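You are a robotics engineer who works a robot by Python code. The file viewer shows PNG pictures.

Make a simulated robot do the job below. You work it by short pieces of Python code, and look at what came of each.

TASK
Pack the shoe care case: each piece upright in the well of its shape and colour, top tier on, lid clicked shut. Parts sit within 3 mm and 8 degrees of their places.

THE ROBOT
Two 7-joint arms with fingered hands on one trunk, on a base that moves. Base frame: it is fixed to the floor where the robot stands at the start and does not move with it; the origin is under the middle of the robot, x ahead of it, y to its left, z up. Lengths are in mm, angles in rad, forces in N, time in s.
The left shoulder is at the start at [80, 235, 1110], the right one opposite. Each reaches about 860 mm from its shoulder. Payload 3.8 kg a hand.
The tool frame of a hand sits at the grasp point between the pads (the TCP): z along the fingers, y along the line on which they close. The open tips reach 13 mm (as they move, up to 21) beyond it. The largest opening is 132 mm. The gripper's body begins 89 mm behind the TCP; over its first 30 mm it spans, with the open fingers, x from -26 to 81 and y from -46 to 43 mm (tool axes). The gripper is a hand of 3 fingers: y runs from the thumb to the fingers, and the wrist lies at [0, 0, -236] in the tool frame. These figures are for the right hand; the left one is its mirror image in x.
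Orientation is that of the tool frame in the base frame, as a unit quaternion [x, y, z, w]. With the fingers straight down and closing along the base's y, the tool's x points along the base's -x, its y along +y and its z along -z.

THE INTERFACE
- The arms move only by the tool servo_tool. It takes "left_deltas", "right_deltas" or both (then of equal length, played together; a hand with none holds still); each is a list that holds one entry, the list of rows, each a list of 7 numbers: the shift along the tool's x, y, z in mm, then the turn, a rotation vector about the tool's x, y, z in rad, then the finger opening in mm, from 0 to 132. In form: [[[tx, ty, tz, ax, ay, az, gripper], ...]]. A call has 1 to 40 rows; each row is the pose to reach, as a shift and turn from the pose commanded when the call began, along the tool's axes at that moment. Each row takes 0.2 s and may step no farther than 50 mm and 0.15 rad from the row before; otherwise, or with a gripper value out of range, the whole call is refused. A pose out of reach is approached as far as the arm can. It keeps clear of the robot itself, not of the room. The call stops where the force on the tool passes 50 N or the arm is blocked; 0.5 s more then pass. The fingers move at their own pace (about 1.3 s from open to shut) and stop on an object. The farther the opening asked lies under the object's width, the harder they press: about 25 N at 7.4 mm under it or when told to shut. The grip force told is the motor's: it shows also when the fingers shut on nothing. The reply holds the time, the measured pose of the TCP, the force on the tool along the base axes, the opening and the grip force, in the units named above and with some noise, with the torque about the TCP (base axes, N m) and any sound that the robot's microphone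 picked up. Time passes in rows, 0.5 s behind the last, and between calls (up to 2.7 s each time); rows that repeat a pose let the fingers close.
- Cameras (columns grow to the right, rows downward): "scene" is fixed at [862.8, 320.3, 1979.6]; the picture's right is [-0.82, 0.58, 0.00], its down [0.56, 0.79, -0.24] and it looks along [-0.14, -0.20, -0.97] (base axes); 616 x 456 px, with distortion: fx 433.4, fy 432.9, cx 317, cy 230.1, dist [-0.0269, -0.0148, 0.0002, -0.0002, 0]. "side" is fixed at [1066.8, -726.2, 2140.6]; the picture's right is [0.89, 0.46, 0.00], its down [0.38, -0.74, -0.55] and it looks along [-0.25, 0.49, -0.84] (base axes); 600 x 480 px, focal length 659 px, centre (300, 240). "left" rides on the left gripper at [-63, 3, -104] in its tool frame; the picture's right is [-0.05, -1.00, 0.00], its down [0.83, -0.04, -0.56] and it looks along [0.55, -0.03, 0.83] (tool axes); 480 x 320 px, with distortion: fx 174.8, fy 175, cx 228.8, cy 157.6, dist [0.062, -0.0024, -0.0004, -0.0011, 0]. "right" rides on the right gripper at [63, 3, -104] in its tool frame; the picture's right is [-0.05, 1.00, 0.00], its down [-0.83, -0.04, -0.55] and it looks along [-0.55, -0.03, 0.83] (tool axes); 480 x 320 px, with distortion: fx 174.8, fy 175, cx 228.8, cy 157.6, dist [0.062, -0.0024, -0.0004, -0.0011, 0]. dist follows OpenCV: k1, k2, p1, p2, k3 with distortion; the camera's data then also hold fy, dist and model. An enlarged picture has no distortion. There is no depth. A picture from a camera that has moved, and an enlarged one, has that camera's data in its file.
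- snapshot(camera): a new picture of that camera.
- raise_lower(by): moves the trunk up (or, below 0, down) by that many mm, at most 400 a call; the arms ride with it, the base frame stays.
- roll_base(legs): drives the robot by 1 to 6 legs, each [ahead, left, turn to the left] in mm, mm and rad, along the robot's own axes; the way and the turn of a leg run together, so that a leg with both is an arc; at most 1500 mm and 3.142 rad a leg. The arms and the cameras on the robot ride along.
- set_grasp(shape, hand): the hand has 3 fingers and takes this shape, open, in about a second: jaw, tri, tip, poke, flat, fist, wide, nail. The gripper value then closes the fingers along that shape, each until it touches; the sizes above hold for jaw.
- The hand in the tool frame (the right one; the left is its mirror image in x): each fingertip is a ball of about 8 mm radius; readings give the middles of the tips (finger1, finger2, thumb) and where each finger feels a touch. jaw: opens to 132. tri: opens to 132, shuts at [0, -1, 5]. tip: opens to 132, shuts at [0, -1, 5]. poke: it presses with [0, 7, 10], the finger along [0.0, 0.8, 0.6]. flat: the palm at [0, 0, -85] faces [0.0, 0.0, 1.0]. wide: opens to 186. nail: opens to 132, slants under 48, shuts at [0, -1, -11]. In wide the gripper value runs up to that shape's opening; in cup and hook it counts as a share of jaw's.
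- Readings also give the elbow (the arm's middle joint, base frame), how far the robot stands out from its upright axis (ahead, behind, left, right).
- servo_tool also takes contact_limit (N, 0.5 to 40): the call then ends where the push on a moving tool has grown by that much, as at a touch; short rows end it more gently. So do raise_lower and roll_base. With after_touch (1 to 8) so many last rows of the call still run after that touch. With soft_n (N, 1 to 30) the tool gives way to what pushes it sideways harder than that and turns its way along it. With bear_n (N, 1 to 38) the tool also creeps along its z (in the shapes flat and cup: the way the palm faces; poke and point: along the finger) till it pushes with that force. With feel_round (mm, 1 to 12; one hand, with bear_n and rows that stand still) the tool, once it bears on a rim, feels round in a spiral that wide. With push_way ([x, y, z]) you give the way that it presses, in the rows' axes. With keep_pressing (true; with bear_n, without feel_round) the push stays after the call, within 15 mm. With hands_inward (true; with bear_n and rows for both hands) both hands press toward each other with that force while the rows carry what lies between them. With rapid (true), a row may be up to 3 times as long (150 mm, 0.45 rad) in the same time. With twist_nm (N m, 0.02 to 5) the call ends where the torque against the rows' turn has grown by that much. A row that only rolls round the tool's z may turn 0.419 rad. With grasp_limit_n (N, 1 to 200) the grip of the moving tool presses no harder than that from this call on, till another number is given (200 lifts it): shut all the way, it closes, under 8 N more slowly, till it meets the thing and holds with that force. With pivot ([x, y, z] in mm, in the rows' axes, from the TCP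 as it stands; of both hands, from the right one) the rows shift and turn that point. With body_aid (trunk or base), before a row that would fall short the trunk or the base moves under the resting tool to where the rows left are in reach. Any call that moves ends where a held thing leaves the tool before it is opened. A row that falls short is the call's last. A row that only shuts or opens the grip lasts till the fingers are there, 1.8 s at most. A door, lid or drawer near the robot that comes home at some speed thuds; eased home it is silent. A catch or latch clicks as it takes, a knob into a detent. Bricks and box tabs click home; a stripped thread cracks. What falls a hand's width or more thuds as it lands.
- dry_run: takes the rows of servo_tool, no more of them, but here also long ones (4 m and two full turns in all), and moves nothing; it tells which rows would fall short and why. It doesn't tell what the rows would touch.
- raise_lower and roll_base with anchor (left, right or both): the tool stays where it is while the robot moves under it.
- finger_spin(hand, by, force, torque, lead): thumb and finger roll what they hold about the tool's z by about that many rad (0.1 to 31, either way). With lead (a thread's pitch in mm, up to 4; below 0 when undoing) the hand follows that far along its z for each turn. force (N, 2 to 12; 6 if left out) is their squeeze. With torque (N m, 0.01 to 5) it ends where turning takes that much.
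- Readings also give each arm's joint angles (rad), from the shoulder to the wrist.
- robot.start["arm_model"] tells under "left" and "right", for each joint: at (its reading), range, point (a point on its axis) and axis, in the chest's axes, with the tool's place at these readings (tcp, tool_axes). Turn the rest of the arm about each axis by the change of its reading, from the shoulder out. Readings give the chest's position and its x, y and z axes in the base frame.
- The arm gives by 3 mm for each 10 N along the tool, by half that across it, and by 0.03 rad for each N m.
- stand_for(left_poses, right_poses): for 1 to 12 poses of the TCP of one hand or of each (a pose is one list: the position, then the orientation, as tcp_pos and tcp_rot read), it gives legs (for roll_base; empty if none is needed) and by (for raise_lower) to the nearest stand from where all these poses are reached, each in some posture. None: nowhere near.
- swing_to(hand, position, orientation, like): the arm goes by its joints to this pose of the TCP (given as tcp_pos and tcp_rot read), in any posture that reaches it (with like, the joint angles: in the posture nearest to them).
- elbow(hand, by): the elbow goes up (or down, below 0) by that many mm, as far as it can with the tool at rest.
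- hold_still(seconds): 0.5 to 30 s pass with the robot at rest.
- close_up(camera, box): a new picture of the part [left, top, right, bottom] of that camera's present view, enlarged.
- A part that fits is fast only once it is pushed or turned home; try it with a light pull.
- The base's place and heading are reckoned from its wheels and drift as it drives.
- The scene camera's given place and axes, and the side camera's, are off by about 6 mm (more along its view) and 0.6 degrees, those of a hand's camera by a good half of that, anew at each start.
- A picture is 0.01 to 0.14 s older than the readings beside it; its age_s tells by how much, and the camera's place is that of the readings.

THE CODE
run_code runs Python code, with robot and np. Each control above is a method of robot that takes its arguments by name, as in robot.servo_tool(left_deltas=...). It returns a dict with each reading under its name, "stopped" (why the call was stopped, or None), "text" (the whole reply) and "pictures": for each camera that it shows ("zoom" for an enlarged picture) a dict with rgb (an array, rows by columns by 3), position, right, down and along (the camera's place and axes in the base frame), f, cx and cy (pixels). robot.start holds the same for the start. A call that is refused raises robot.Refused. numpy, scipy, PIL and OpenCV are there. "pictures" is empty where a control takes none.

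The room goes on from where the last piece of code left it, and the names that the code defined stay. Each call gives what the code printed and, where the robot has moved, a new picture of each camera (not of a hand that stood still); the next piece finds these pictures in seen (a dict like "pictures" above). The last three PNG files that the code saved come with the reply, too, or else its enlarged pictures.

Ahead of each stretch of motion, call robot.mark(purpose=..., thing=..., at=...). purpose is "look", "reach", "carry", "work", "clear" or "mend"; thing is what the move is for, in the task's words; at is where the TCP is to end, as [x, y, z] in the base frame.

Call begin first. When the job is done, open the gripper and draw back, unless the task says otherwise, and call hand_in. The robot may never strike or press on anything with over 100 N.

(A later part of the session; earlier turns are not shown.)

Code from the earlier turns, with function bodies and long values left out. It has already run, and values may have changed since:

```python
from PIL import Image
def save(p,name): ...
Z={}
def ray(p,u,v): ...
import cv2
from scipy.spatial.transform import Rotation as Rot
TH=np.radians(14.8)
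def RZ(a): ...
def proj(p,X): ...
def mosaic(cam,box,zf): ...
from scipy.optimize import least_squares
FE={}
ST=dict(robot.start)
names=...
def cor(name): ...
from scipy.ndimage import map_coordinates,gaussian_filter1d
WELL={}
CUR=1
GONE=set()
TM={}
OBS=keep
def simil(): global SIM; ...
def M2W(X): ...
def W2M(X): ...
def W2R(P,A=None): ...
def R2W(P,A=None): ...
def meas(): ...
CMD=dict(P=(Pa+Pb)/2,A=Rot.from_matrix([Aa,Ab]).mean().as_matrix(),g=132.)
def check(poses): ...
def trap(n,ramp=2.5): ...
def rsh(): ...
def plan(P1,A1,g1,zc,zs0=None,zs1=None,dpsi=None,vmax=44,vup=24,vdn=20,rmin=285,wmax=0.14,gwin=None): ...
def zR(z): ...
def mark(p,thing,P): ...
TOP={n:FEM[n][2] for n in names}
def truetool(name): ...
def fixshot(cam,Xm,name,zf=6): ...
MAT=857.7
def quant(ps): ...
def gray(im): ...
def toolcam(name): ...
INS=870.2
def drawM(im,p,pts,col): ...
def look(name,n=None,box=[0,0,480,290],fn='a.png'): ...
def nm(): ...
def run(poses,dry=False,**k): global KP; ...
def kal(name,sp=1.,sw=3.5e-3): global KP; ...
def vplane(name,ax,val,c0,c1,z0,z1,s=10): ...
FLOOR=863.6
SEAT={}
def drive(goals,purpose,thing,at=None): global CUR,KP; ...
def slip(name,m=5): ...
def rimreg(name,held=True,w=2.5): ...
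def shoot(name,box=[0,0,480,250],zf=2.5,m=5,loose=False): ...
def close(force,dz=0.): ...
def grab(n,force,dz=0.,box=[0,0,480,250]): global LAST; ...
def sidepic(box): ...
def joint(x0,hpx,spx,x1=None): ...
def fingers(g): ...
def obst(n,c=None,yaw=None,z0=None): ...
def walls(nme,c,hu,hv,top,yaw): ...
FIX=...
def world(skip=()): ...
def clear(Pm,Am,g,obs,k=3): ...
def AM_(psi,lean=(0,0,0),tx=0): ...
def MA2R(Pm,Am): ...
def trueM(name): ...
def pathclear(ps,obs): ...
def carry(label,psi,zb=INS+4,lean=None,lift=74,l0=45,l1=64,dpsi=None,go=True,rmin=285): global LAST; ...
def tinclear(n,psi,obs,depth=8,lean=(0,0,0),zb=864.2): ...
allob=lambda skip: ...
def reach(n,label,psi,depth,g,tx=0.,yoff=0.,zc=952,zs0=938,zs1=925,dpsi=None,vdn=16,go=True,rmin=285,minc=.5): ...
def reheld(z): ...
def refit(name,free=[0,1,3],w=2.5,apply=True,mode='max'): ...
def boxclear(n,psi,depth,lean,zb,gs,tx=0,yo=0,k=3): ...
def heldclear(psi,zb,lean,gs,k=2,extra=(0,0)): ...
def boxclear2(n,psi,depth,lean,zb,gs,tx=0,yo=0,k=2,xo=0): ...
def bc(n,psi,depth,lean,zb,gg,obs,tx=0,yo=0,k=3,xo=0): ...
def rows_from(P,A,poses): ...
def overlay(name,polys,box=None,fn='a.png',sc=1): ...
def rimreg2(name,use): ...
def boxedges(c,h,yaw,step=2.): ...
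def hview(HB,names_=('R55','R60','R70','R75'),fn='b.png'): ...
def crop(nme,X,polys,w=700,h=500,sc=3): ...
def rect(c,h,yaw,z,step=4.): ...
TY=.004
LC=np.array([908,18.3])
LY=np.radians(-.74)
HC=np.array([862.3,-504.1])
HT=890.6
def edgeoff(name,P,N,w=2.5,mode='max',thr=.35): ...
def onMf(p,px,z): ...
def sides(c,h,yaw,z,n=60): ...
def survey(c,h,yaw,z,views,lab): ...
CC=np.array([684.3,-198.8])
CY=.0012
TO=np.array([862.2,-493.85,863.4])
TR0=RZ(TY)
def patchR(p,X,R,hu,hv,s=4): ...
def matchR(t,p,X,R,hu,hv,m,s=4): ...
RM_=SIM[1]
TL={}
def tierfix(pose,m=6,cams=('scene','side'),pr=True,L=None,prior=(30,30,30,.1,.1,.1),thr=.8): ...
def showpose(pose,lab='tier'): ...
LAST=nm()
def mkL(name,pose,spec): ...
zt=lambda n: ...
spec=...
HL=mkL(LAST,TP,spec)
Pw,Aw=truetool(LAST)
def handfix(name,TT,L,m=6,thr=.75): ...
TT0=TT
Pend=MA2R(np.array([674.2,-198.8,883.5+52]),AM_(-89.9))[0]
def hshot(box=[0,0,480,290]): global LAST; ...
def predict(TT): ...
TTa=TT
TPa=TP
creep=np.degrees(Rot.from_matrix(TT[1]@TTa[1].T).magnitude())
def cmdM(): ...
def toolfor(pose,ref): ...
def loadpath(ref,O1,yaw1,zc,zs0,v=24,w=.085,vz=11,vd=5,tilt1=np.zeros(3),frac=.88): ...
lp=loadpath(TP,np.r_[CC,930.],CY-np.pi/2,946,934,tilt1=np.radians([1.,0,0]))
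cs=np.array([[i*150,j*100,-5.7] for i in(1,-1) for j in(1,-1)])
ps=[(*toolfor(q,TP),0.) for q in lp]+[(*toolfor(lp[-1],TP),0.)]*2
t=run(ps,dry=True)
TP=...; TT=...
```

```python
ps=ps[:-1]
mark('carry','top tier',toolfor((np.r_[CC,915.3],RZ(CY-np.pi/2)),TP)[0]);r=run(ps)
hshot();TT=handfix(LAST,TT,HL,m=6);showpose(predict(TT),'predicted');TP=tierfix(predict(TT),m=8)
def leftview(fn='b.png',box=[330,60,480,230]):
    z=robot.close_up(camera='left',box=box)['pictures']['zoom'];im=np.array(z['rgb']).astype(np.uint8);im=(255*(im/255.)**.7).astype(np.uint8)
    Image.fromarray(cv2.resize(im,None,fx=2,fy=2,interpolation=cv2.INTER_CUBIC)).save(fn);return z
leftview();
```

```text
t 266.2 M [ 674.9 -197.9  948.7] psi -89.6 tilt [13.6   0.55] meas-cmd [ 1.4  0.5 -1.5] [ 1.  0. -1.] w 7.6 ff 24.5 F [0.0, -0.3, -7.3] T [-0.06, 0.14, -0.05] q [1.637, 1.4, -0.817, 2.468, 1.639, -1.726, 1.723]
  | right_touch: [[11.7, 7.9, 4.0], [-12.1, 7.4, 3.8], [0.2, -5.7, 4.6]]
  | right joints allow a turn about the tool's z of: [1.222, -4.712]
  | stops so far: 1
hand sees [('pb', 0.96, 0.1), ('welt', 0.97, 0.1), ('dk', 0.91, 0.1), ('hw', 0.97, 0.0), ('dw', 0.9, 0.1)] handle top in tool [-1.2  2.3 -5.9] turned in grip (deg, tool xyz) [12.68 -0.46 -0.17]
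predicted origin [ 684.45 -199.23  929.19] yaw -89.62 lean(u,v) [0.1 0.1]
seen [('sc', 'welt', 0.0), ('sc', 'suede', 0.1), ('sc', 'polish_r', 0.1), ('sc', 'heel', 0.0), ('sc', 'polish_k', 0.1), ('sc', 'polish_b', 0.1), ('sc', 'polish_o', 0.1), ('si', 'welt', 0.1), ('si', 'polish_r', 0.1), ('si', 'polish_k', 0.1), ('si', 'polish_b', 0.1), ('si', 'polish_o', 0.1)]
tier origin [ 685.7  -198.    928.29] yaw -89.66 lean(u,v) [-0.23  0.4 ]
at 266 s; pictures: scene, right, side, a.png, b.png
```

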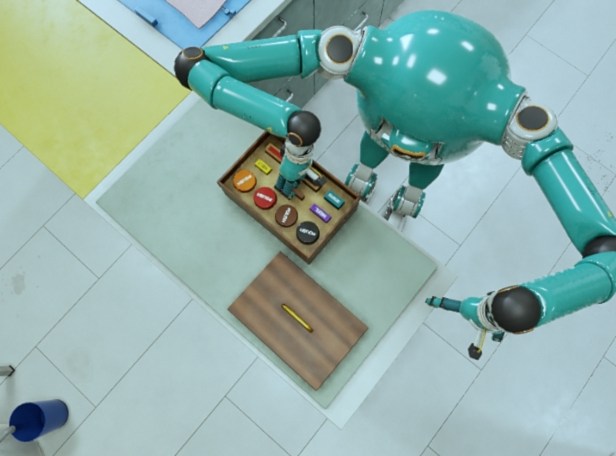

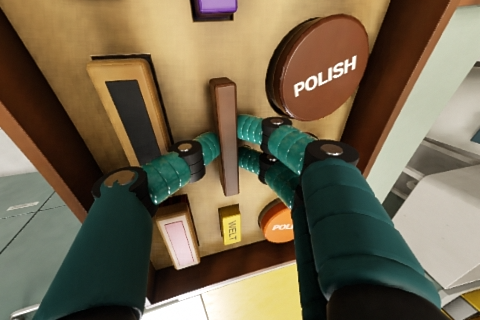

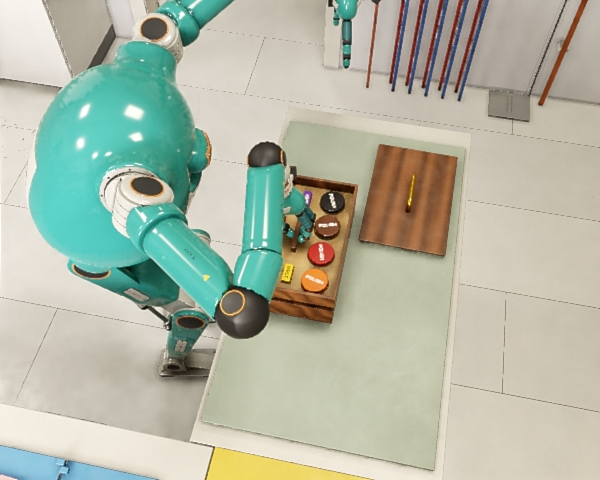

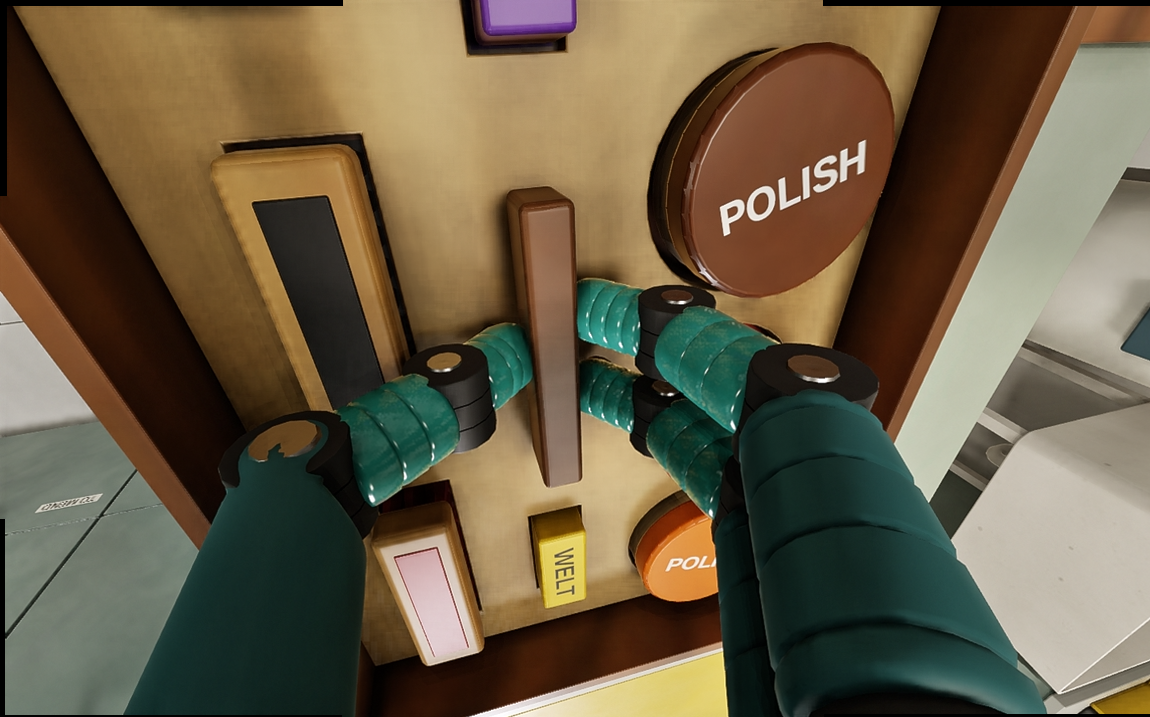

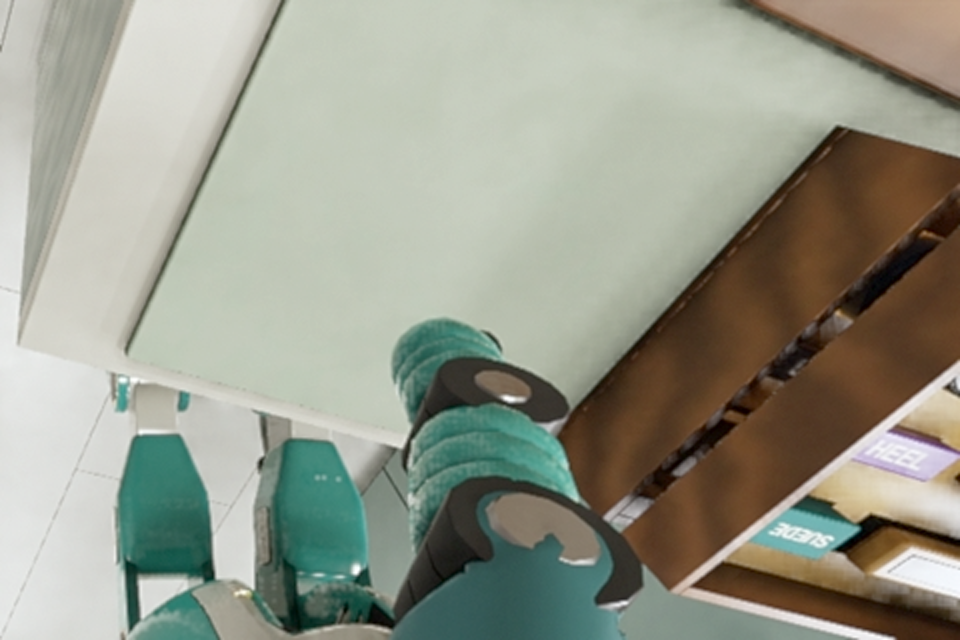

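```python
def loadedges(pose,zs,h=(150.4,100.3),step=3.):
    O,R=pose;return np.concatenate([rect((0,0),h,0,z,step) for z in zs])@R.T+O
def stackview(poses,fn='b.png'):
    ims=[]
    for cam,Xs in(('side',([784,-349,915],[784,-49,915])),('scene',([784,-349,915],[784,-49,915],[584,-49,915]))):
        for X in Xs:
            fixshot(cam,np.array(X,float),'f_'+cam);p=dict(cor('f_'+cam));im=np.array(p['rgb']).copy();im=(255*(im/255.)**.65).astype(np.uint8);c=proj(p,M2W(X))
            sc=2;im=cv2.resize(im,None,fx=sc,fy=sc,interpolation=cv2.INTER_CUBIC);p.update(f=sc*p['f'],cx=sc*p['cx']+.5,cy=sc*p['cy']+.5)
            for E,col in poses: drawM(im,p,E,col)
            x0=int(np.clip(sc*c[0]-235,0,im.shape[1]-470));y0=int(np.clip(sc*c[1]-235,0,im.shape[0]-470));ims.append(im[y0:y0+470,x0:x0+470])
    ims.append(ims[0]*0);Image.fromarray(np.vstack([np.hstack(ims[:3]),np.hstack(ims[3:])])).save(fn)
CE=np.concatenate([rect(CC,(100.3,150.4),CY,z,5.) for z in(915.3,857.7)])
stackview([(CE,(0,255,0)),(loadedges(TP,(0,36.1),step=5.),(255,0,255))])
```

```text
at 266 s; pictures: b.png
```

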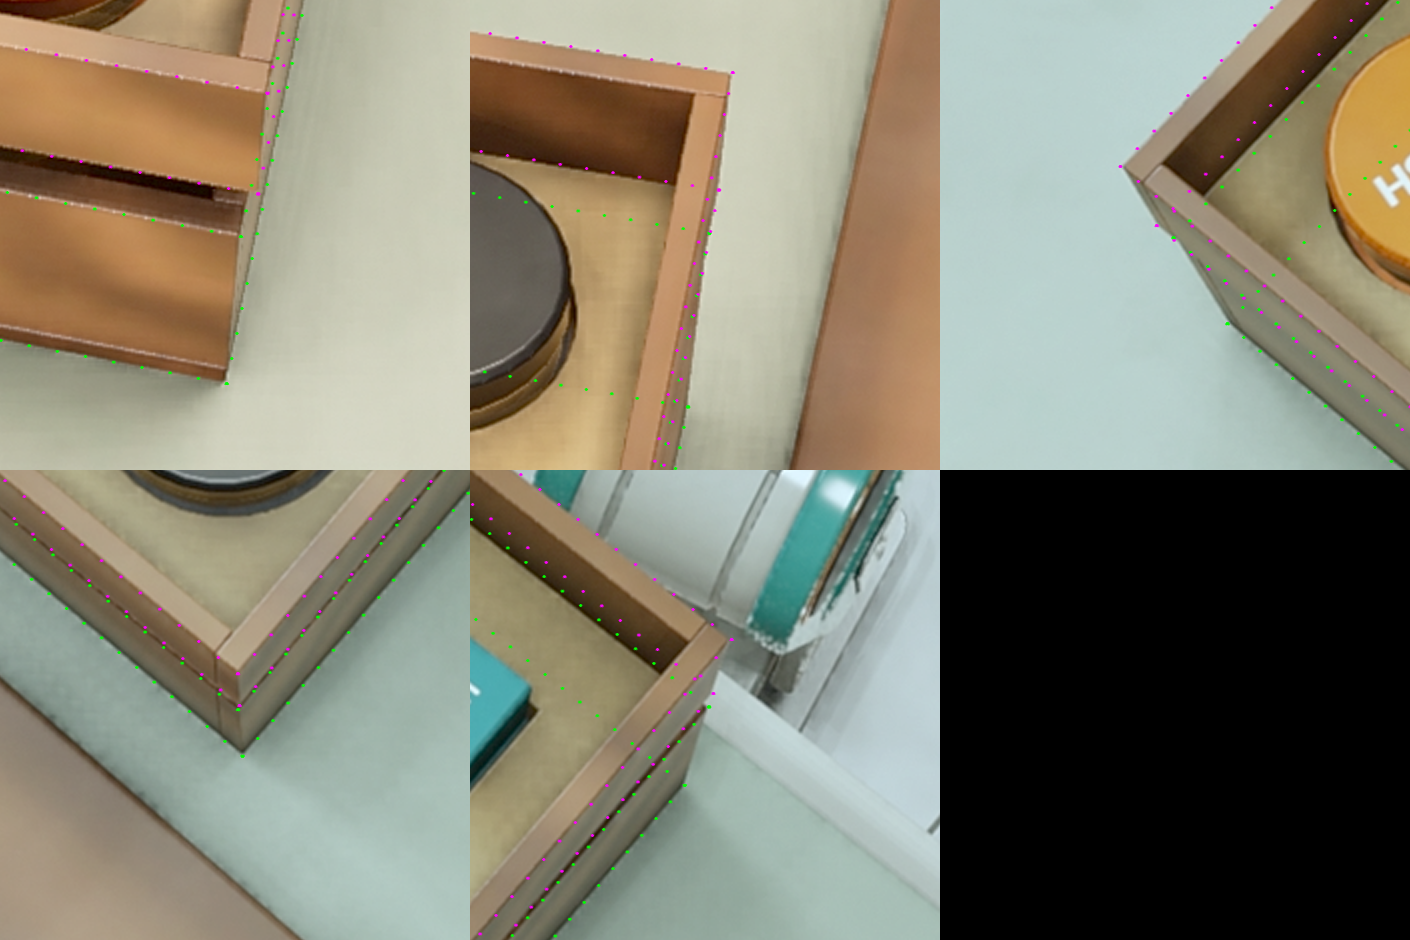

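```python
def descend(ref,tgt,zs,k=.8,lim=4,**kw):
    """ref pose -> over tgt (O,R), heights zs; lateral and turn done in the first two rows"""
    w=Rot.from_matrix(tgt[1]@ref[1].T).as_rotvec();ps=[]
    for i,z in enumerate(zs):
        s=min(1,.6+.4*i)*k;O=np.r_[ref[0][:2]+(tgt[0][:2]-ref[0][:2])*s,z]
        ps.append((*toolfor((O,Rot.from_rotvec(w*s).as_matrix()@ref[1]),ref),CMD['g']))
    return run(ps,contact_limit=lim,**kw)
TGT=(np.r_[CC,915.3],RZ(CY-np.pi/2))
r=descend(TP,TGT,[927,925,923,921.2,919.4,917.6,915.8,914.4,913.4],k=.85,lim=4)
hshot();TT=handfix(LAST,TT,HL,m=6);TP=tierfix(predict(TT),m=6);leftview();
```

```text
t 268.9 M [ 673.3 -198.8  938.1] psi -89.6 tilt [13.64  0.87] meas-cmd [1.  0.2 1.7] [ 1. -4.  4.] w 7.6 ff 24.7 F [-1.3, -0.4, -5.9] T [-0.04, 0.17, 0.01] q [1.599, 1.408, -0.827, 2.489, 1.599, -1.7, 1.726]
STOPPED stopped in row 9 (right hand): the force on the tool changed by as much as was asked; the commanded pose now lies on the row's line, as far along as the tool got
  | right_touch: [[12.1, 7.2, 3.9], [-11.9, 6.7, 4.4], [-0.4, -6.8, 4.6]]
  | right joints allow a turn about the tool's z of: [1.222, -4.712]
  | stops so far: 1
  | stopped in row 9 (right hand): the force on the tool changed by as much as was asked; the commanded pose now lies on the row's line, as far along as the tool got
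hand sees [('pb', 0.97, 0.1), ('welt', 0.98, 0.1), ('dk', 0.91, 0.0), ('hw', 0.97, 0.0), ('dw', 0.91, 0.1)] handle top in tool [-1.2  2.3 -5.9] turned in grip (deg, tool xyz) [13.05 -0.41 -0.06]
seen [('sc', 'welt', 0.0), ('sc', 'suede', 0.1), ('sc', 'polish_r', 0.1), ('sc', 'heel', 0.1), ('sc', 'polish_k', 0.1), ('sc', 'polish_b', 0.1), ('sc', 'polish_o', 0.1), ('si', 'welt', 0.1), ('si', 'polish_r', 0.1), ('si', 'polish_k', 0.1), ('si', 'polish_b', 0.1), ('si', 'polish_o', 0.1)]
tier origin [ 683.97 -199.55  915.37] yaw -89.79 lean(u,v) [0.03 0.02]
at 269 s; pictures: scene, right, side, a.png, b.png
```

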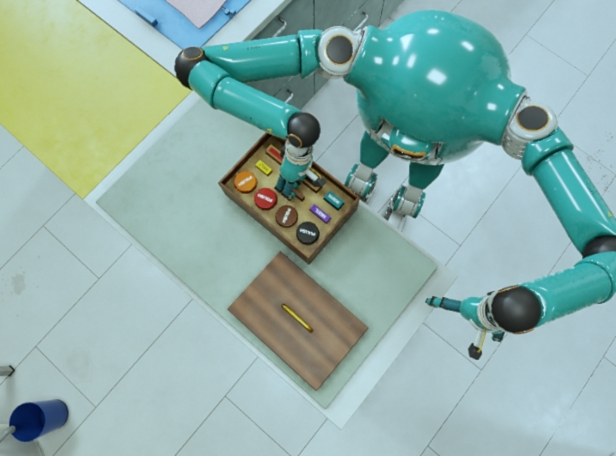

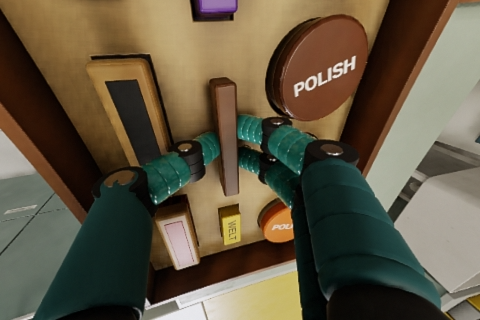

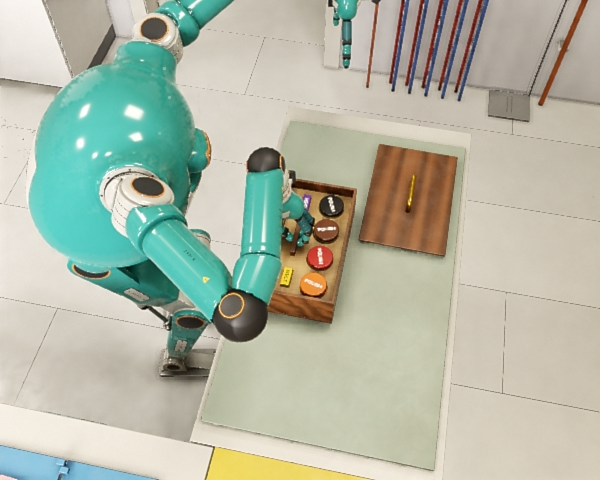

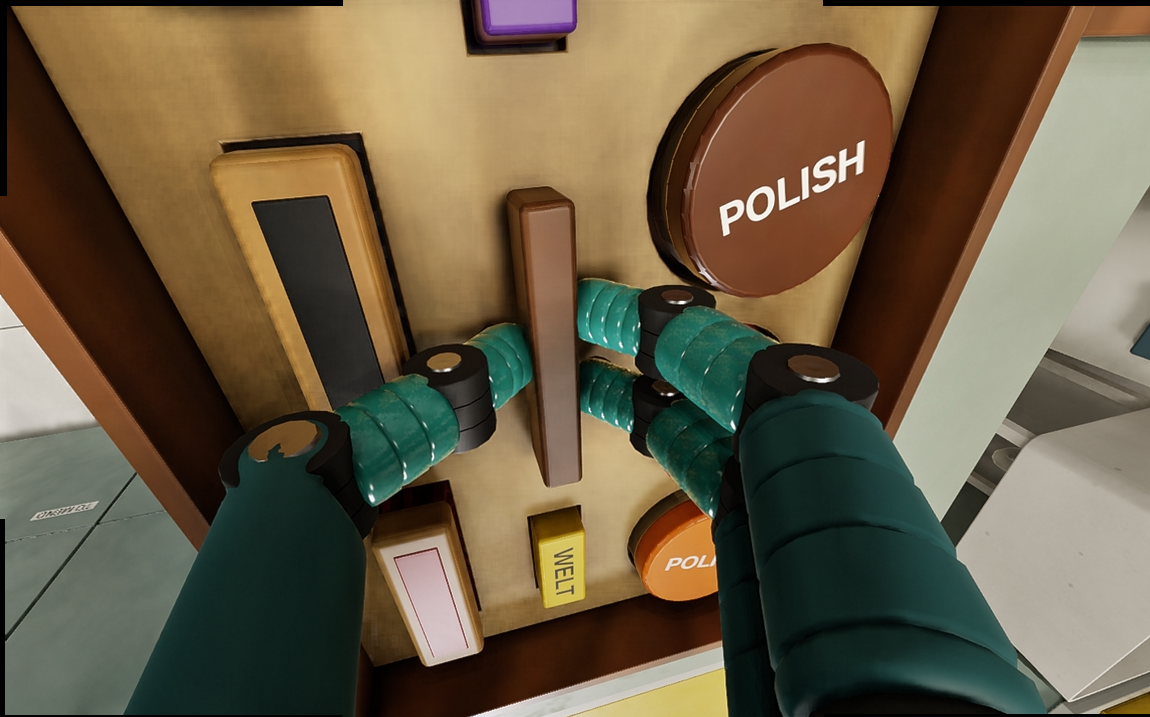

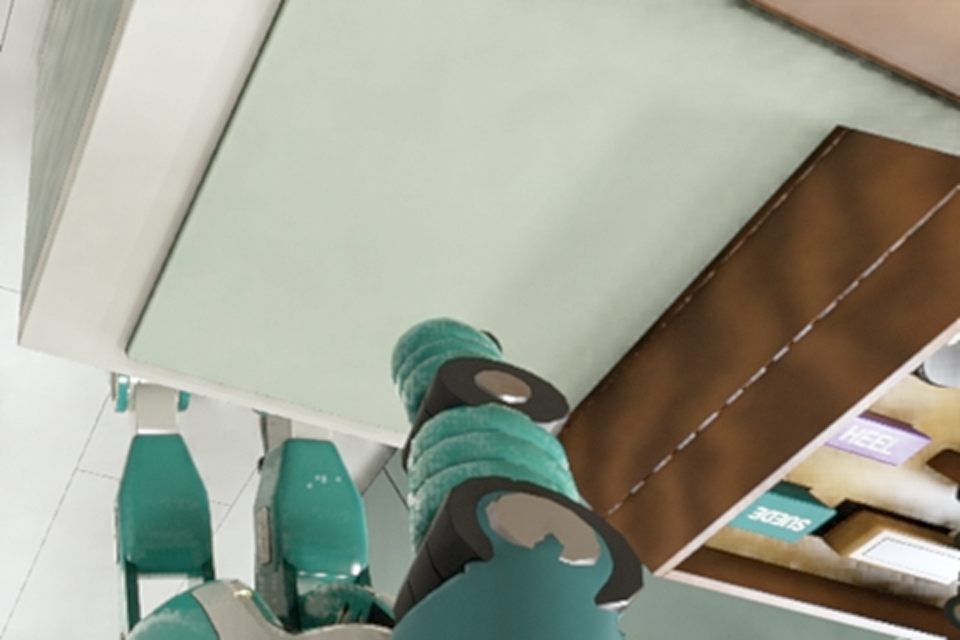

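```python
print(r['text'][-400:])
TIERN=['polish_k','polish_b','polish_r','polish_o','heel','welt','suede','dauber_k','dauber_r']
def tierobs(pose):
    O,R=pose;D=R@TR0.T;dy=np.arctan2(D[1,0],D[0,0]);out=[]
    for o in [o for o in FIX if o[0].startswith('tier') or o[0]=='handle']+[obst(n) for n in TIERN]:
        c=o[2]+np.r_[SEAT.get(o[0],np.array([0,.9,0]) if o[0]=='dauber_k' else np.zeros(3))[:2],0]
        out.append((o[0],o[1],O+D@(c-TO),o[3],o[4]+dy))
    return out
TOB=tierobs(TP)
Aw=TP[1]@TT[1].T;Pm=TP[0]-Aw@TT[0];print(Pm.round(1))
for g in(8,14,16,18): print(g,clear(Pm,Aw,g,TOB,4))
LV=['R61','R62','R66','R67','R86','R87','R81','R56','R57']
survey(LC,(100,150),LY,867.5,LV,'lid')
for cam in('side','scene'): fixshot(cam,np.r_[LC,868],'L_'+cam,3.4)
survey(LC,(100,150),LY,867.5,['L_side','L_scene'],'lid fixed')
for cam in('side','scene'): fixshot(cam,np.r_[LC,885],'H_'+cam,6)
a,b=[np.array(Z[k]['rgb']).astype(np.uint8) for k in('H_side','H_scene')];h=min(a.shape[0],b.shape[0]);Image.fromarray(np.hstack([a[:h],b[:h]])).save('b.png')
Image.fromarray(vplane('R61',0,908,-60,60,855,925,s=10)).save('a.png')
```

```text
, 76.0]
robot x, y, heading: [267.9, -25.0, 0.515]
stands out: [602.0, 280.0, 514.0, 562.0]
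chest position: [295.2, -8.0, 1105.5]
chest axes: [[0.8019, 0.4499, -0.3931], [-0.4892, 0.8722, 0.0001], [0.3429, 0.1922, 0.9195]]
stops so far: 1
stopped in row 9 (right hand): the force on the tool changed by as much as was asked; the commanded pose now lies on the row's line, as far along as the tool got
[ 672.9 -198.3  936.3]
8 [(-2.3, 'tier insert', 'thnail'), (-1.6, 'handle', 'f1'), (-0.2, 'dauber_k', 'th'), (15.3, 'polish_b', 'f1')]
14 [(-3.0, 'tier insert', 'thnail'), (-2.2, 'dauber_k', 'th'), (1.3, 'handle', 'f1'), (13.5, 'polish_b', 'f1')]
16 [(-3.3, 'tier insert', 'thnail'), (-2.9, 'dauber_k', 'th'), (2.3, 'handle', 'f1'), (12.9, 'polish_b', 'f1')]
18 [(-3.6, 'dauber_k', 'th'), (-3.5, 'tier insert', 'thnail'), (3.3, 'handle', 'f1'), (12.2, 'polish_b', 'f1')]
lid far [('R81', 0.7, -106)]
lid near [('R61', -0.3, -17), ('R56', -1.3, 89), ('R57', -0.2, 81)]
lid left []
lid right [('R61', 0.8, -25), ('R81', -0.9, 53), ('R56', 1.9, 53)]
lid fixed far [('L_side', 0.1, 0), ('L_scene', 0.2, -20)]
lid fixed near [('L_side', 0.4, -2), ('L_scene', 0.2, 11)]
lid fixed left [('L_side', 1.6, -1), ('L_scene', -0.7, -6)]
lid fixed right [('L_side', -0.9, -2), ('L_scene', 0.3, 25)]
at 269 s; pictures: b.png, a.png
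```

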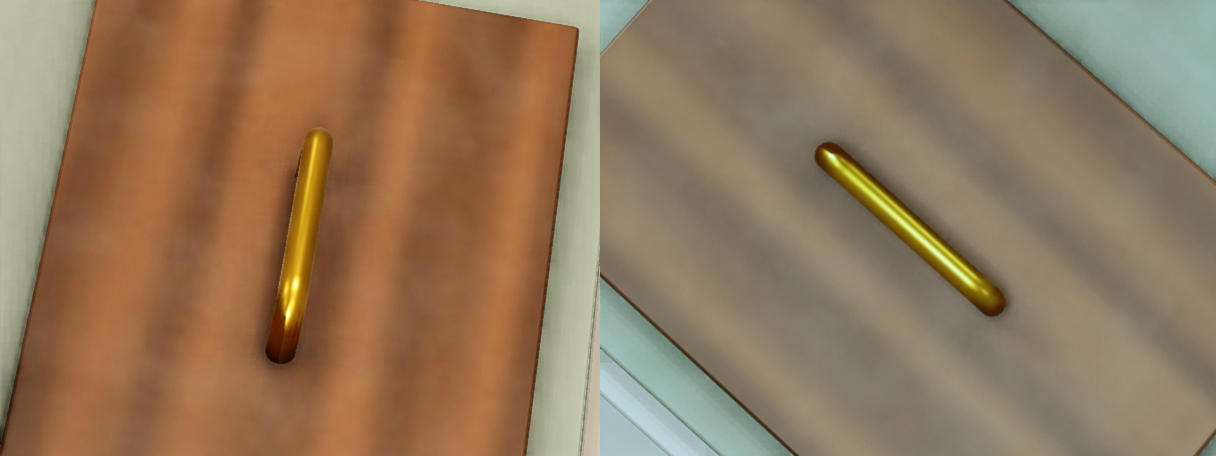

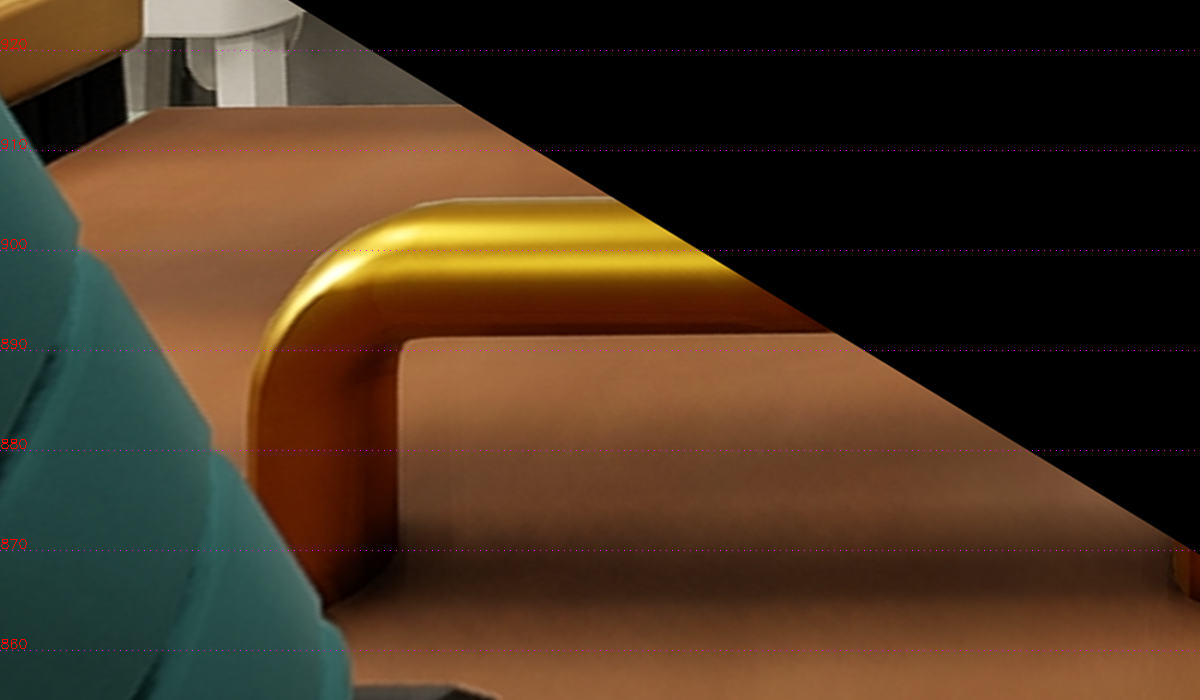

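```python
print([W2M(cor(k)['position']).round(0) for k in('L_side','L_scene')])
def cornerview(pose,polys,cams=('side','scene'),fn='b.png',sc=5,w=350,h=(100,150),z=0):
    O,R=pose;rows=[]
    for cam in cams:
        ims=[]
        for i,j in((-1,1),(1,1),(-1,-1),(1,-1)):
            X=O+R@[i*h[0],j*h[1],z];fixshot(cam,X,'f_'+cam);p=dict(cor('f_'+cam));c=proj(p,M2W(X));im=np.array(p['rgb']).copy();im=(255*(im/255.)**.75).astype(np.uint8)
            im=cv2.resize(im,None,fx=sc,fy=sc,interpolation=cv2.INTER_CUBIC);p.update(f=sc*p['f'],cx=sc*p['cx']+(sc-1)/2,cy=sc*p['cy']+(sc-1)/2)
            for E,col in polys: drawM(im,p,E,col)
            x0=int(np.clip(sc*c[0]-w/2,0,im.shape[1]-w));y0=int(np.clip(sc*c[1]-w/2,0,im.shape[0]-w));ims.append(im[y0:y0+w,x0:x0+w])
        rows.append(np.hstack(ims))
    Image.fromarray(np.vstack(rows)).save(fn)
LP=(np.r_[908,18.0,863.4],RZ(LY))
cornerview(LP,[(loadedges(LP,(5,),h=(100.3,150.4),step=2.),(0,255,255)),(loadedges(LP,(0,),h=(100.3,150.4),step=2.),(255,0,255))],z=3)
Image.fromarray(np.vstack([crop('R86',[1000,-128,866],[(loadedges(LP,(5,),h=(100.3,150.4),step=2.),(0,255,255))],sc=4,w=900,h=400),crop('R81',[1005,-125,866],[(loadedges(LP,(5,0),h=(100.3,150.4),step=4.),(0,255,255))],sc=4,w=900,h=400)])).save('a.png')
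```

```text
[array([ 845., -974., 2140.]), array([ 917.,   89., 1980.])]
at 269 s; pictures: b.png, a.png
```

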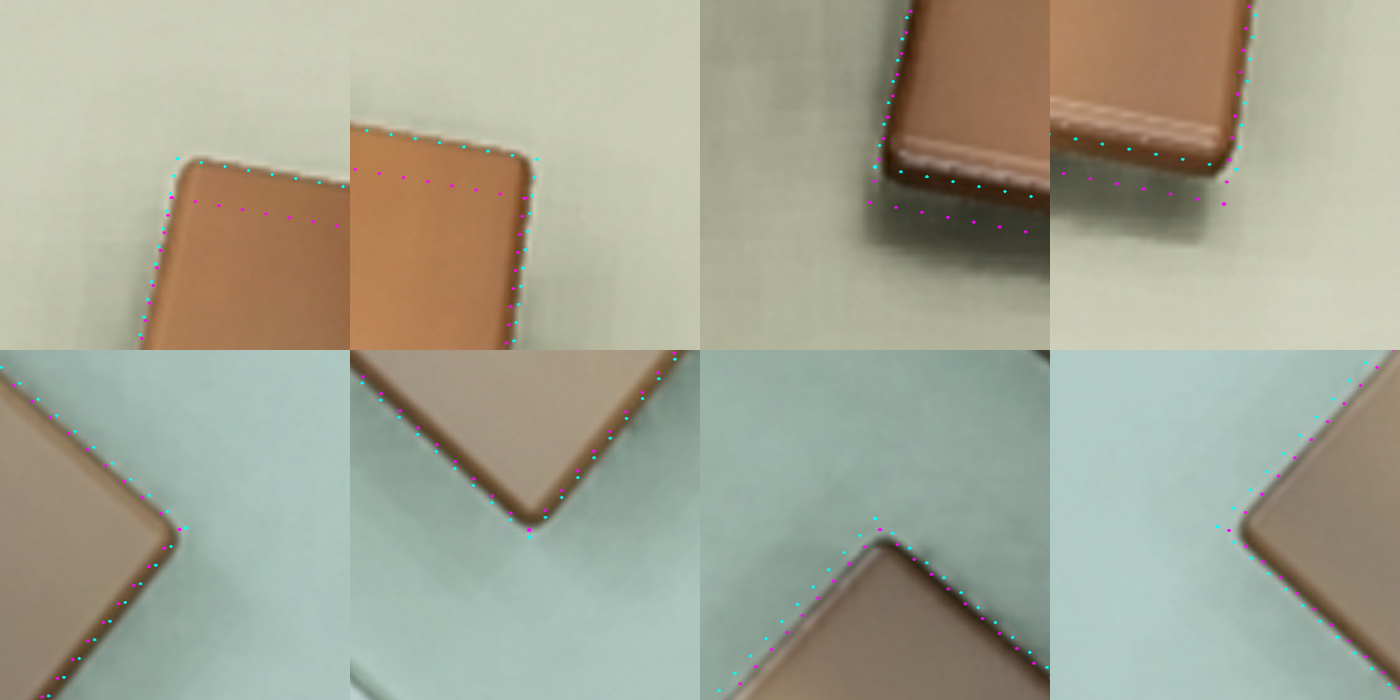

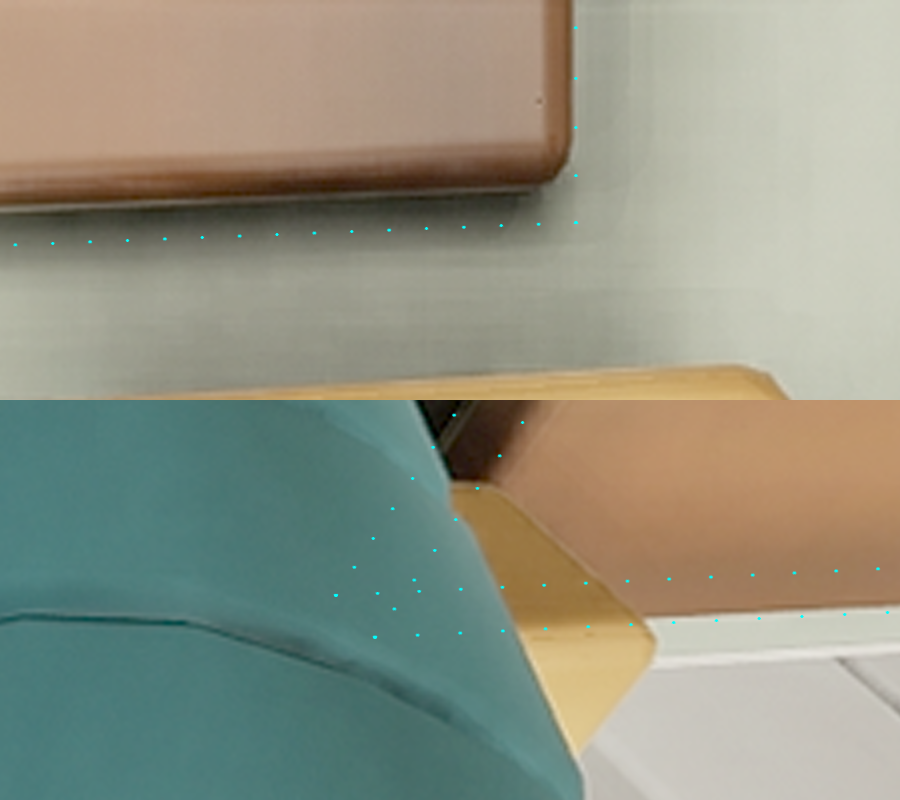

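```python
LG=dict(a=100.3,b=150.3,t=5.,r=2.)
def camM(p):
    q=dict(p);q.update(position=W2M(p['position']),right=RM_.T@p['right'],down=RM_.T@p['down'],along=RM_.T@p['along']);return q
def lidsamples(G,n=40):
    out=[]
    for s,ax,sg in(('far',0,1),('near',0,-1),('left',1,1),('right',1,-1)):
        h=(G['a'],G['b'])
        for t in np.linspace(-.93,.93,n):
            N=np.zeros(3);N[ax]=sg;E=np.zeros(3);E[1-ax]=1;out.append((s,N,E,N*(h[ax]-G['r'])+E*t*h[1-ax]))
    return out
def silpt(C,pose,N,E,X,G):
    O,R=pose;c=R.T@(C-O);d=X+[0,0,G['t']/2]-c;m=np.cross(d,E);m/=np.linalg.norm(m)
    if m@N<0: m=-m
    A=X+[0,0,G['t']-G['r'] if m[2]>0 else G['r']];return O+R@A,R@m,R@E
def lidobs(p,pose,G,w=3.,skip=()):
    out=[];im=np.asarray(p['rgb']).astype(float);Hh,Ww=im.shape[:2];ts=np.arange(w+1.5,-w-1.5,-.1)
    for i,(s,N,E,X) in enumerate(lidsamples(G)):
        if s in skip: continue
        A,m,e=silpt(p['position'],pose,N,E,X,G);S=A+m*G['r']
        if (S-p['position'])@p['along']<30: continue
        q=proj(p,S+ts[:,None]*m)
        if q.min()<8 or q[:,0].max()>Ww-8 or q[:,1].max()>Hh-8: continue
        pr=np.stack([map_coordinates(im[...,c],[q[:,1],q[:,0]],order=1) for c in range(3)],-1)+2
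        o=pr[:12].mean(0);ii=pr[-12:].mean(0)
        if o[0]/o[1]>1.06 or o[0]/o[1]<.7 or o.mean()<60 or ii[0]/ii[1]<o[0]/o[1]+.17 or ii[0]/ii[1]<1.03: continue
        g=-gaussian_filter1d(pr[:,1]+pr[:,2],2.5,order=1);pk=[j for j in range(12,len(g)-12) if g[j]>=g[j-1] and g[j]>g[j+1] and g[j]>.6*g[12:-12].max() and g[j]>2]
        if not pk: continue
        j=pk[0];dj=.5*(g[j-1]-g[j+1])/(g[j-1]-2*g[j]+g[j+1]);qq=q[j]+(q[j+1]-q[j])*dj;out.append((i,s,*ray(p,*qq)))
    return out
def silres(obs,pose,G):
    SS=lidsamples(G);res=[]
    for i,s,o,d in obs:
        _,N,E,X=SS[i];A,m,e=silpt(o,pose,N,E,X,G);mm=np.cross(d,e);mm/=np.linalg.norm(mm);mm*=np.sign(mm@m);res.append((o-A)@mm-G['r'])
    return np.array(res)
def lidpics(pose):
    O,R=pose;ps=[]
    for cam in('side','scene'):
        for j in(-1,1):
            for i in(-1,1):
                fixshot(cam,O+R@[i*60,j*95,3],'f_'+cam,6);ps.append((cam,camM(cor('f_'+cam))))
    return ps
def lidfix(pose,prior=(9,9,9,.03,.03,.03),geo=False,skip={},pics=None):
    global LG
    pics=lidpics(pose) if pics is None else pics;G=dict(LG);O,R=pose;x=np.zeros(9)
    ap=lambda x:((O+x[:3],Rot.from_rotvec(x[3:6]).as_matrix()@R),dict(G,a=G['a']+x[6],b=G['b']+x[7],t=G['t']+x[8]))
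    sg=np.r_[prior,[2,2,2] if geo else [1e-4]*3]
    for w in(4,1.5):
        q,g=ap(x);ob=[];lab=[]
        for cam,p in pics: o=lidobs(p,q,g,w,skip.get(cam,()));ob+=o;lab+=[(cam,k[1]) for k in o]
        r=least_squares(lambda x:np.r_[silres(ob,*ap(x))/.6,x/sg],x,loss='cauchy',f_scale=.6,x_scale=sg);x=r.x
    q,g=ap(x);e=silres(ob,q,g)
    print([(k[0][:2],k[1],len(v),round(float(np.median(v)),2),round(float(np.median(abs(v-np.median(v)))),2)) for k in sorted(set(lab)) for v in[e[[l==k for l in lab]]]])
    showpose(q,'lid')
    if geo: print({k:round(float(v),2) for k,v in g.items()});LG=g
    return q
LP=lidfix(LP,prior=(9,9,.01,1e-5,1e-5,.03),geo=True)
# handle: axis from the two fixed views and the hand view R61
def tube(pose,hl=45.8,hz=34.8,du=0,dv=0):
    O,R=pose;return O+np.r_[[[du,dv+t,hz] for t in np.arange(-hl,hl+.1,hl/15)],[[du,dv+s*hl,z] for s in(-1,1) for z in np.arange(5,hz,3)]]@R.T
T_=tube(LP);ims=[]
for k in('H_side','H_scene'):
    p=dict(cor(k));im=np.array(Z[k]['rgb']).copy();c=proj(p,M2W(T_)).mean(0);im=cv2.resize(im,None,fx=2,fy=2,interpolation=cv2.INTER_CUBIC);p.update(f=2*p['f'],cx=2*p['cx']+.5,cy=2*p['cy']+.5);drawM(im,p,T_,(0,0,255))
    x0,y0=int(2*c[0]-230),int(2*c[1]-280);ims.append(im[y0:y0+560,x0:x0+460])
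ims.append(crop('R61',[908,-10,890],[(T_,(0,0,255))],w=460,h=560,sc=2));Image.fromarray(np.hstack(ims)).save('a.png')
```

```text
[('sc', 'far', 44, -0.03, 0.04), ('sc', 'left', 54, -0.02, 0.06), ('sc', 'near', 44, 0.03, 0.05), ('sc', 'right', 57, 0.0, 0.05), ('si', 'far', 47, 0.02, 0.04), ('si', 'left', 66, 0.0, 0.05), ('si', 'near', 47, -0.04, 0.04), ('si', 'right', 1, -0.33, 0.0)]
lid origin [908.02  18.66 863.4 ] yaw -0.75 lean(u,v) [-0.  0.]
{'a': 100.17, 'b': 150.31, 't': 6.14, 'r': 2.0}
at 269 s; pictures: a.png
```

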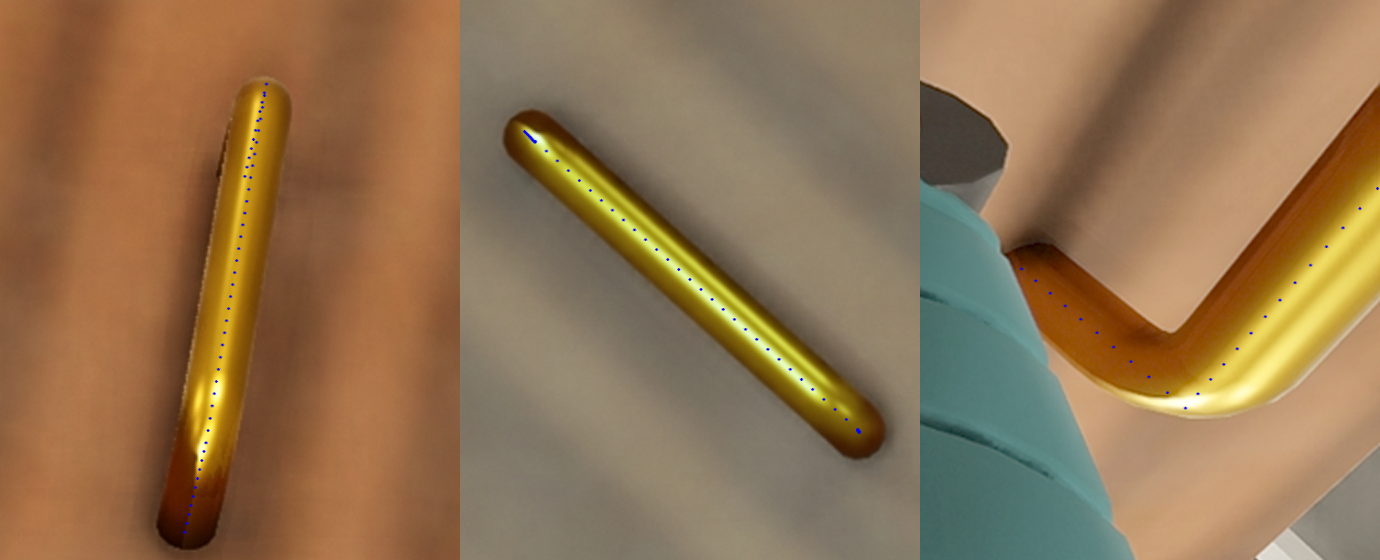

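```python
Pc,Ac=cmdM();piv=np.array([0,0.5,4.3]);Xp=Pc+Ac@piv;A1=AM_(-90,tx=-2);w=Rot.from_matrix(A1@Ac.T).as_rotvec();print(Pc.round(1),np.degrees(w).round(1))
ps=[]
for s,dz,g in((.15,0,15.),(.45,.4,15.),(.75,2,15.),(.95,6,15.),(1,13,15.)):
    A=Rot.from_rotvec(w*s).as_matrix()@Ac;Pm_=Xp+[0,0,dz]-A@piv;ps.append((*W2R(M2W(Pm_),RM_@A),g));print(s,clear(Pm_+(Pm-Pc)*[1,1,0]+[0,0,1],A,g,TOB,3))
print(run(ps,dry=True),check(ps))
HZ=898.3
LOB=[('lid','r',np.array([908,18.7,866.4]),np.array([100.,150,3]),LY),('bar','r',np.array([908,18.7,HZ]),np.array([6.,52,6]),LY)]
OB2=[o for o in FIX if o[0].startswith('case') or o[0]=='mat']+TOB+LOB
PL,AL=MA2R(np.array([908.0-.5,18.66,HZ+3.2]),AM_(-90.75,tx=-2.5))
sv=dict(CMD);CMD.update(P=ps[-1][0],A=ps[-1][1],g=15.)
ps2=quant(plan(PL,AL,30.,zR(982),zs0=zR(968),zs1=zR(935),vdn=15));print(len(ps2),pathclear(ps2,OB2));CMD.update(sv)
print(run(ps+ps2,dry=True))
```

```text
[ 672.2 -198.8  936.4] [-0.8 11.5 -0.1]
0.15 [(-1.3, 'tier insert', 'thnail'), (-0.6, 'dauber_k', 'th'), (1.9, 'handle', 'f2')]
0.45 [(0.2, 'tier insert', 'thnail'), (1.4, 'dauber_k', 'th'), (2.0, 'handle', 'f2')]
0.75 [(2.1, 'handle', 'f2'), (3.0, 'tier insert', 'thnail'), (3.9, 'dauber_k', 'th')]
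0.95 [(2.1, 'handle', 'f2'), (7.1, 'dauber_k', 'th'), (7.8, 'tier insert', 'thnail')]
1 [(3.2, 'handle', 'f2'), (11.2, 'dauber_k', 'th'), (15.0, 'tier insert', 'thnail')]
every row is in reach 0.4064280774227898
15 [(3.7, 'handle', 'f2', 0), (9.3, 'bar', 'f2', 13), (16.7, 'tier left', 'thnail', 7)]
every row is in reach
at 269 s; pictures: scene, side
```

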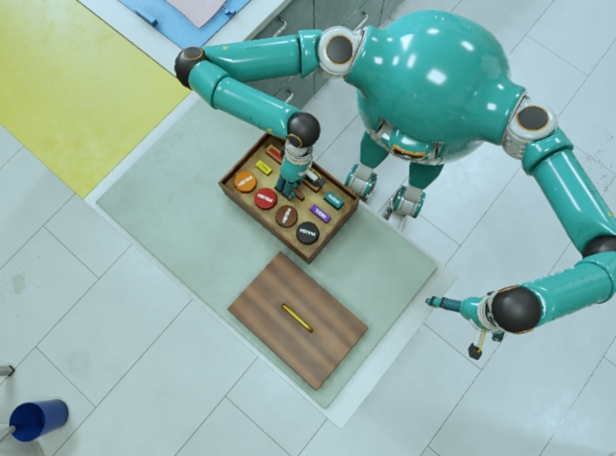

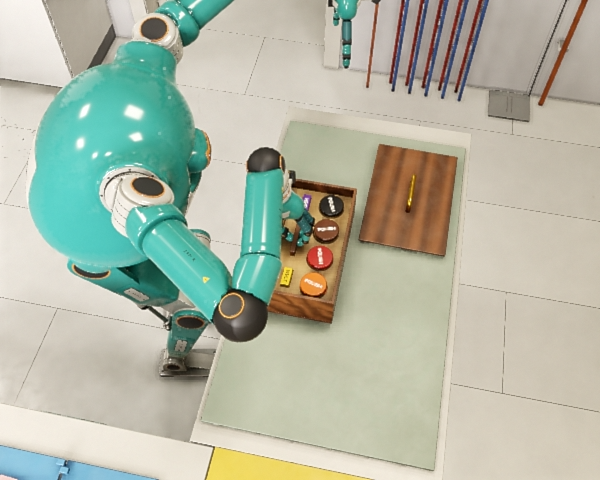

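```python
mark('clear','top tier',ps[-1][0]);r=run(ps)
TP=tierfix(TP,m=3)
Pc,Ac=cmdM();hshot();TT=handfix(LAST,(Ac.T@(TP[0]-Pc),Ac.T@TP[1]),HL,m=5)
Aw=TP[1]@TT[1].T;Pm=TP[0]-Aw@TT[0]/SIM[0];Pq,Aq=meas();Pq,Aq=R2W(Pq,Aq);print('true',Pm.round(1),'cmd',Pc.round(1),'meas',W2M(Pq).round(1),np.degrees(Rot.from_matrix(Aw@Ac.T).as_rotvec()).round(2))
```

```text
t 270.2 M [ 671.7 -198.8  950. ] psi -89.8 tilt [2.15 0.23] meas-cmd [-1.3 -0.4  0.4] [ 4. -2.  4.] w 14.1 ff 0.1 F [-0.4, 0.6, -0.1] T [-0.03, -0.01, 0.01] q [1.616, 1.389, -0.812, 2.314, 1.799, -1.738, 1.602]
  | right joints allow a turn about the tool's z of: [1.396, -4.538]
  | stops so far: 1
seen [('sc', 'welt', 0.1), ('sc', 'suede', 0.1), ('sc', 'polish_r', 0.0), ('sc', 'heel', 0.0), ('sc', 'polish_k', 0.1), ('sc', 'polish_b', 0.1), ('sc', 'polish_o', 0.1), ('si', 'polish_r', 0.1), ('si', 'polish_k', 0.1), ('si', 'polish_b', 0.1), ('si', 'polish_o', 0.1)]
tier origin [ 684.04 -199.58  915.24] yaw -89.77 lean(u,v) [-0.1   0.05]
hand sees [('pb', 0.97, 0.1), ('welt', 0.95, 0.0), ('dk', 0.9, 0.0), ('hw', 0.96, 0.1), ('dw', 0.94, 0.1)] handle top in tool [-1.2  1.7  7.3] turned in grip (deg, tool xyz) [ 1.53  0.14 -0.1 ]
true [ 671.7 -198.4  949.8] cmd [ 673.1 -198.7  949.6] meas [ 671.7 -198.8  950. ] [-0.11 -0.78  0.28]
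at 270 s; pictures: scene, right, side, a.png
```

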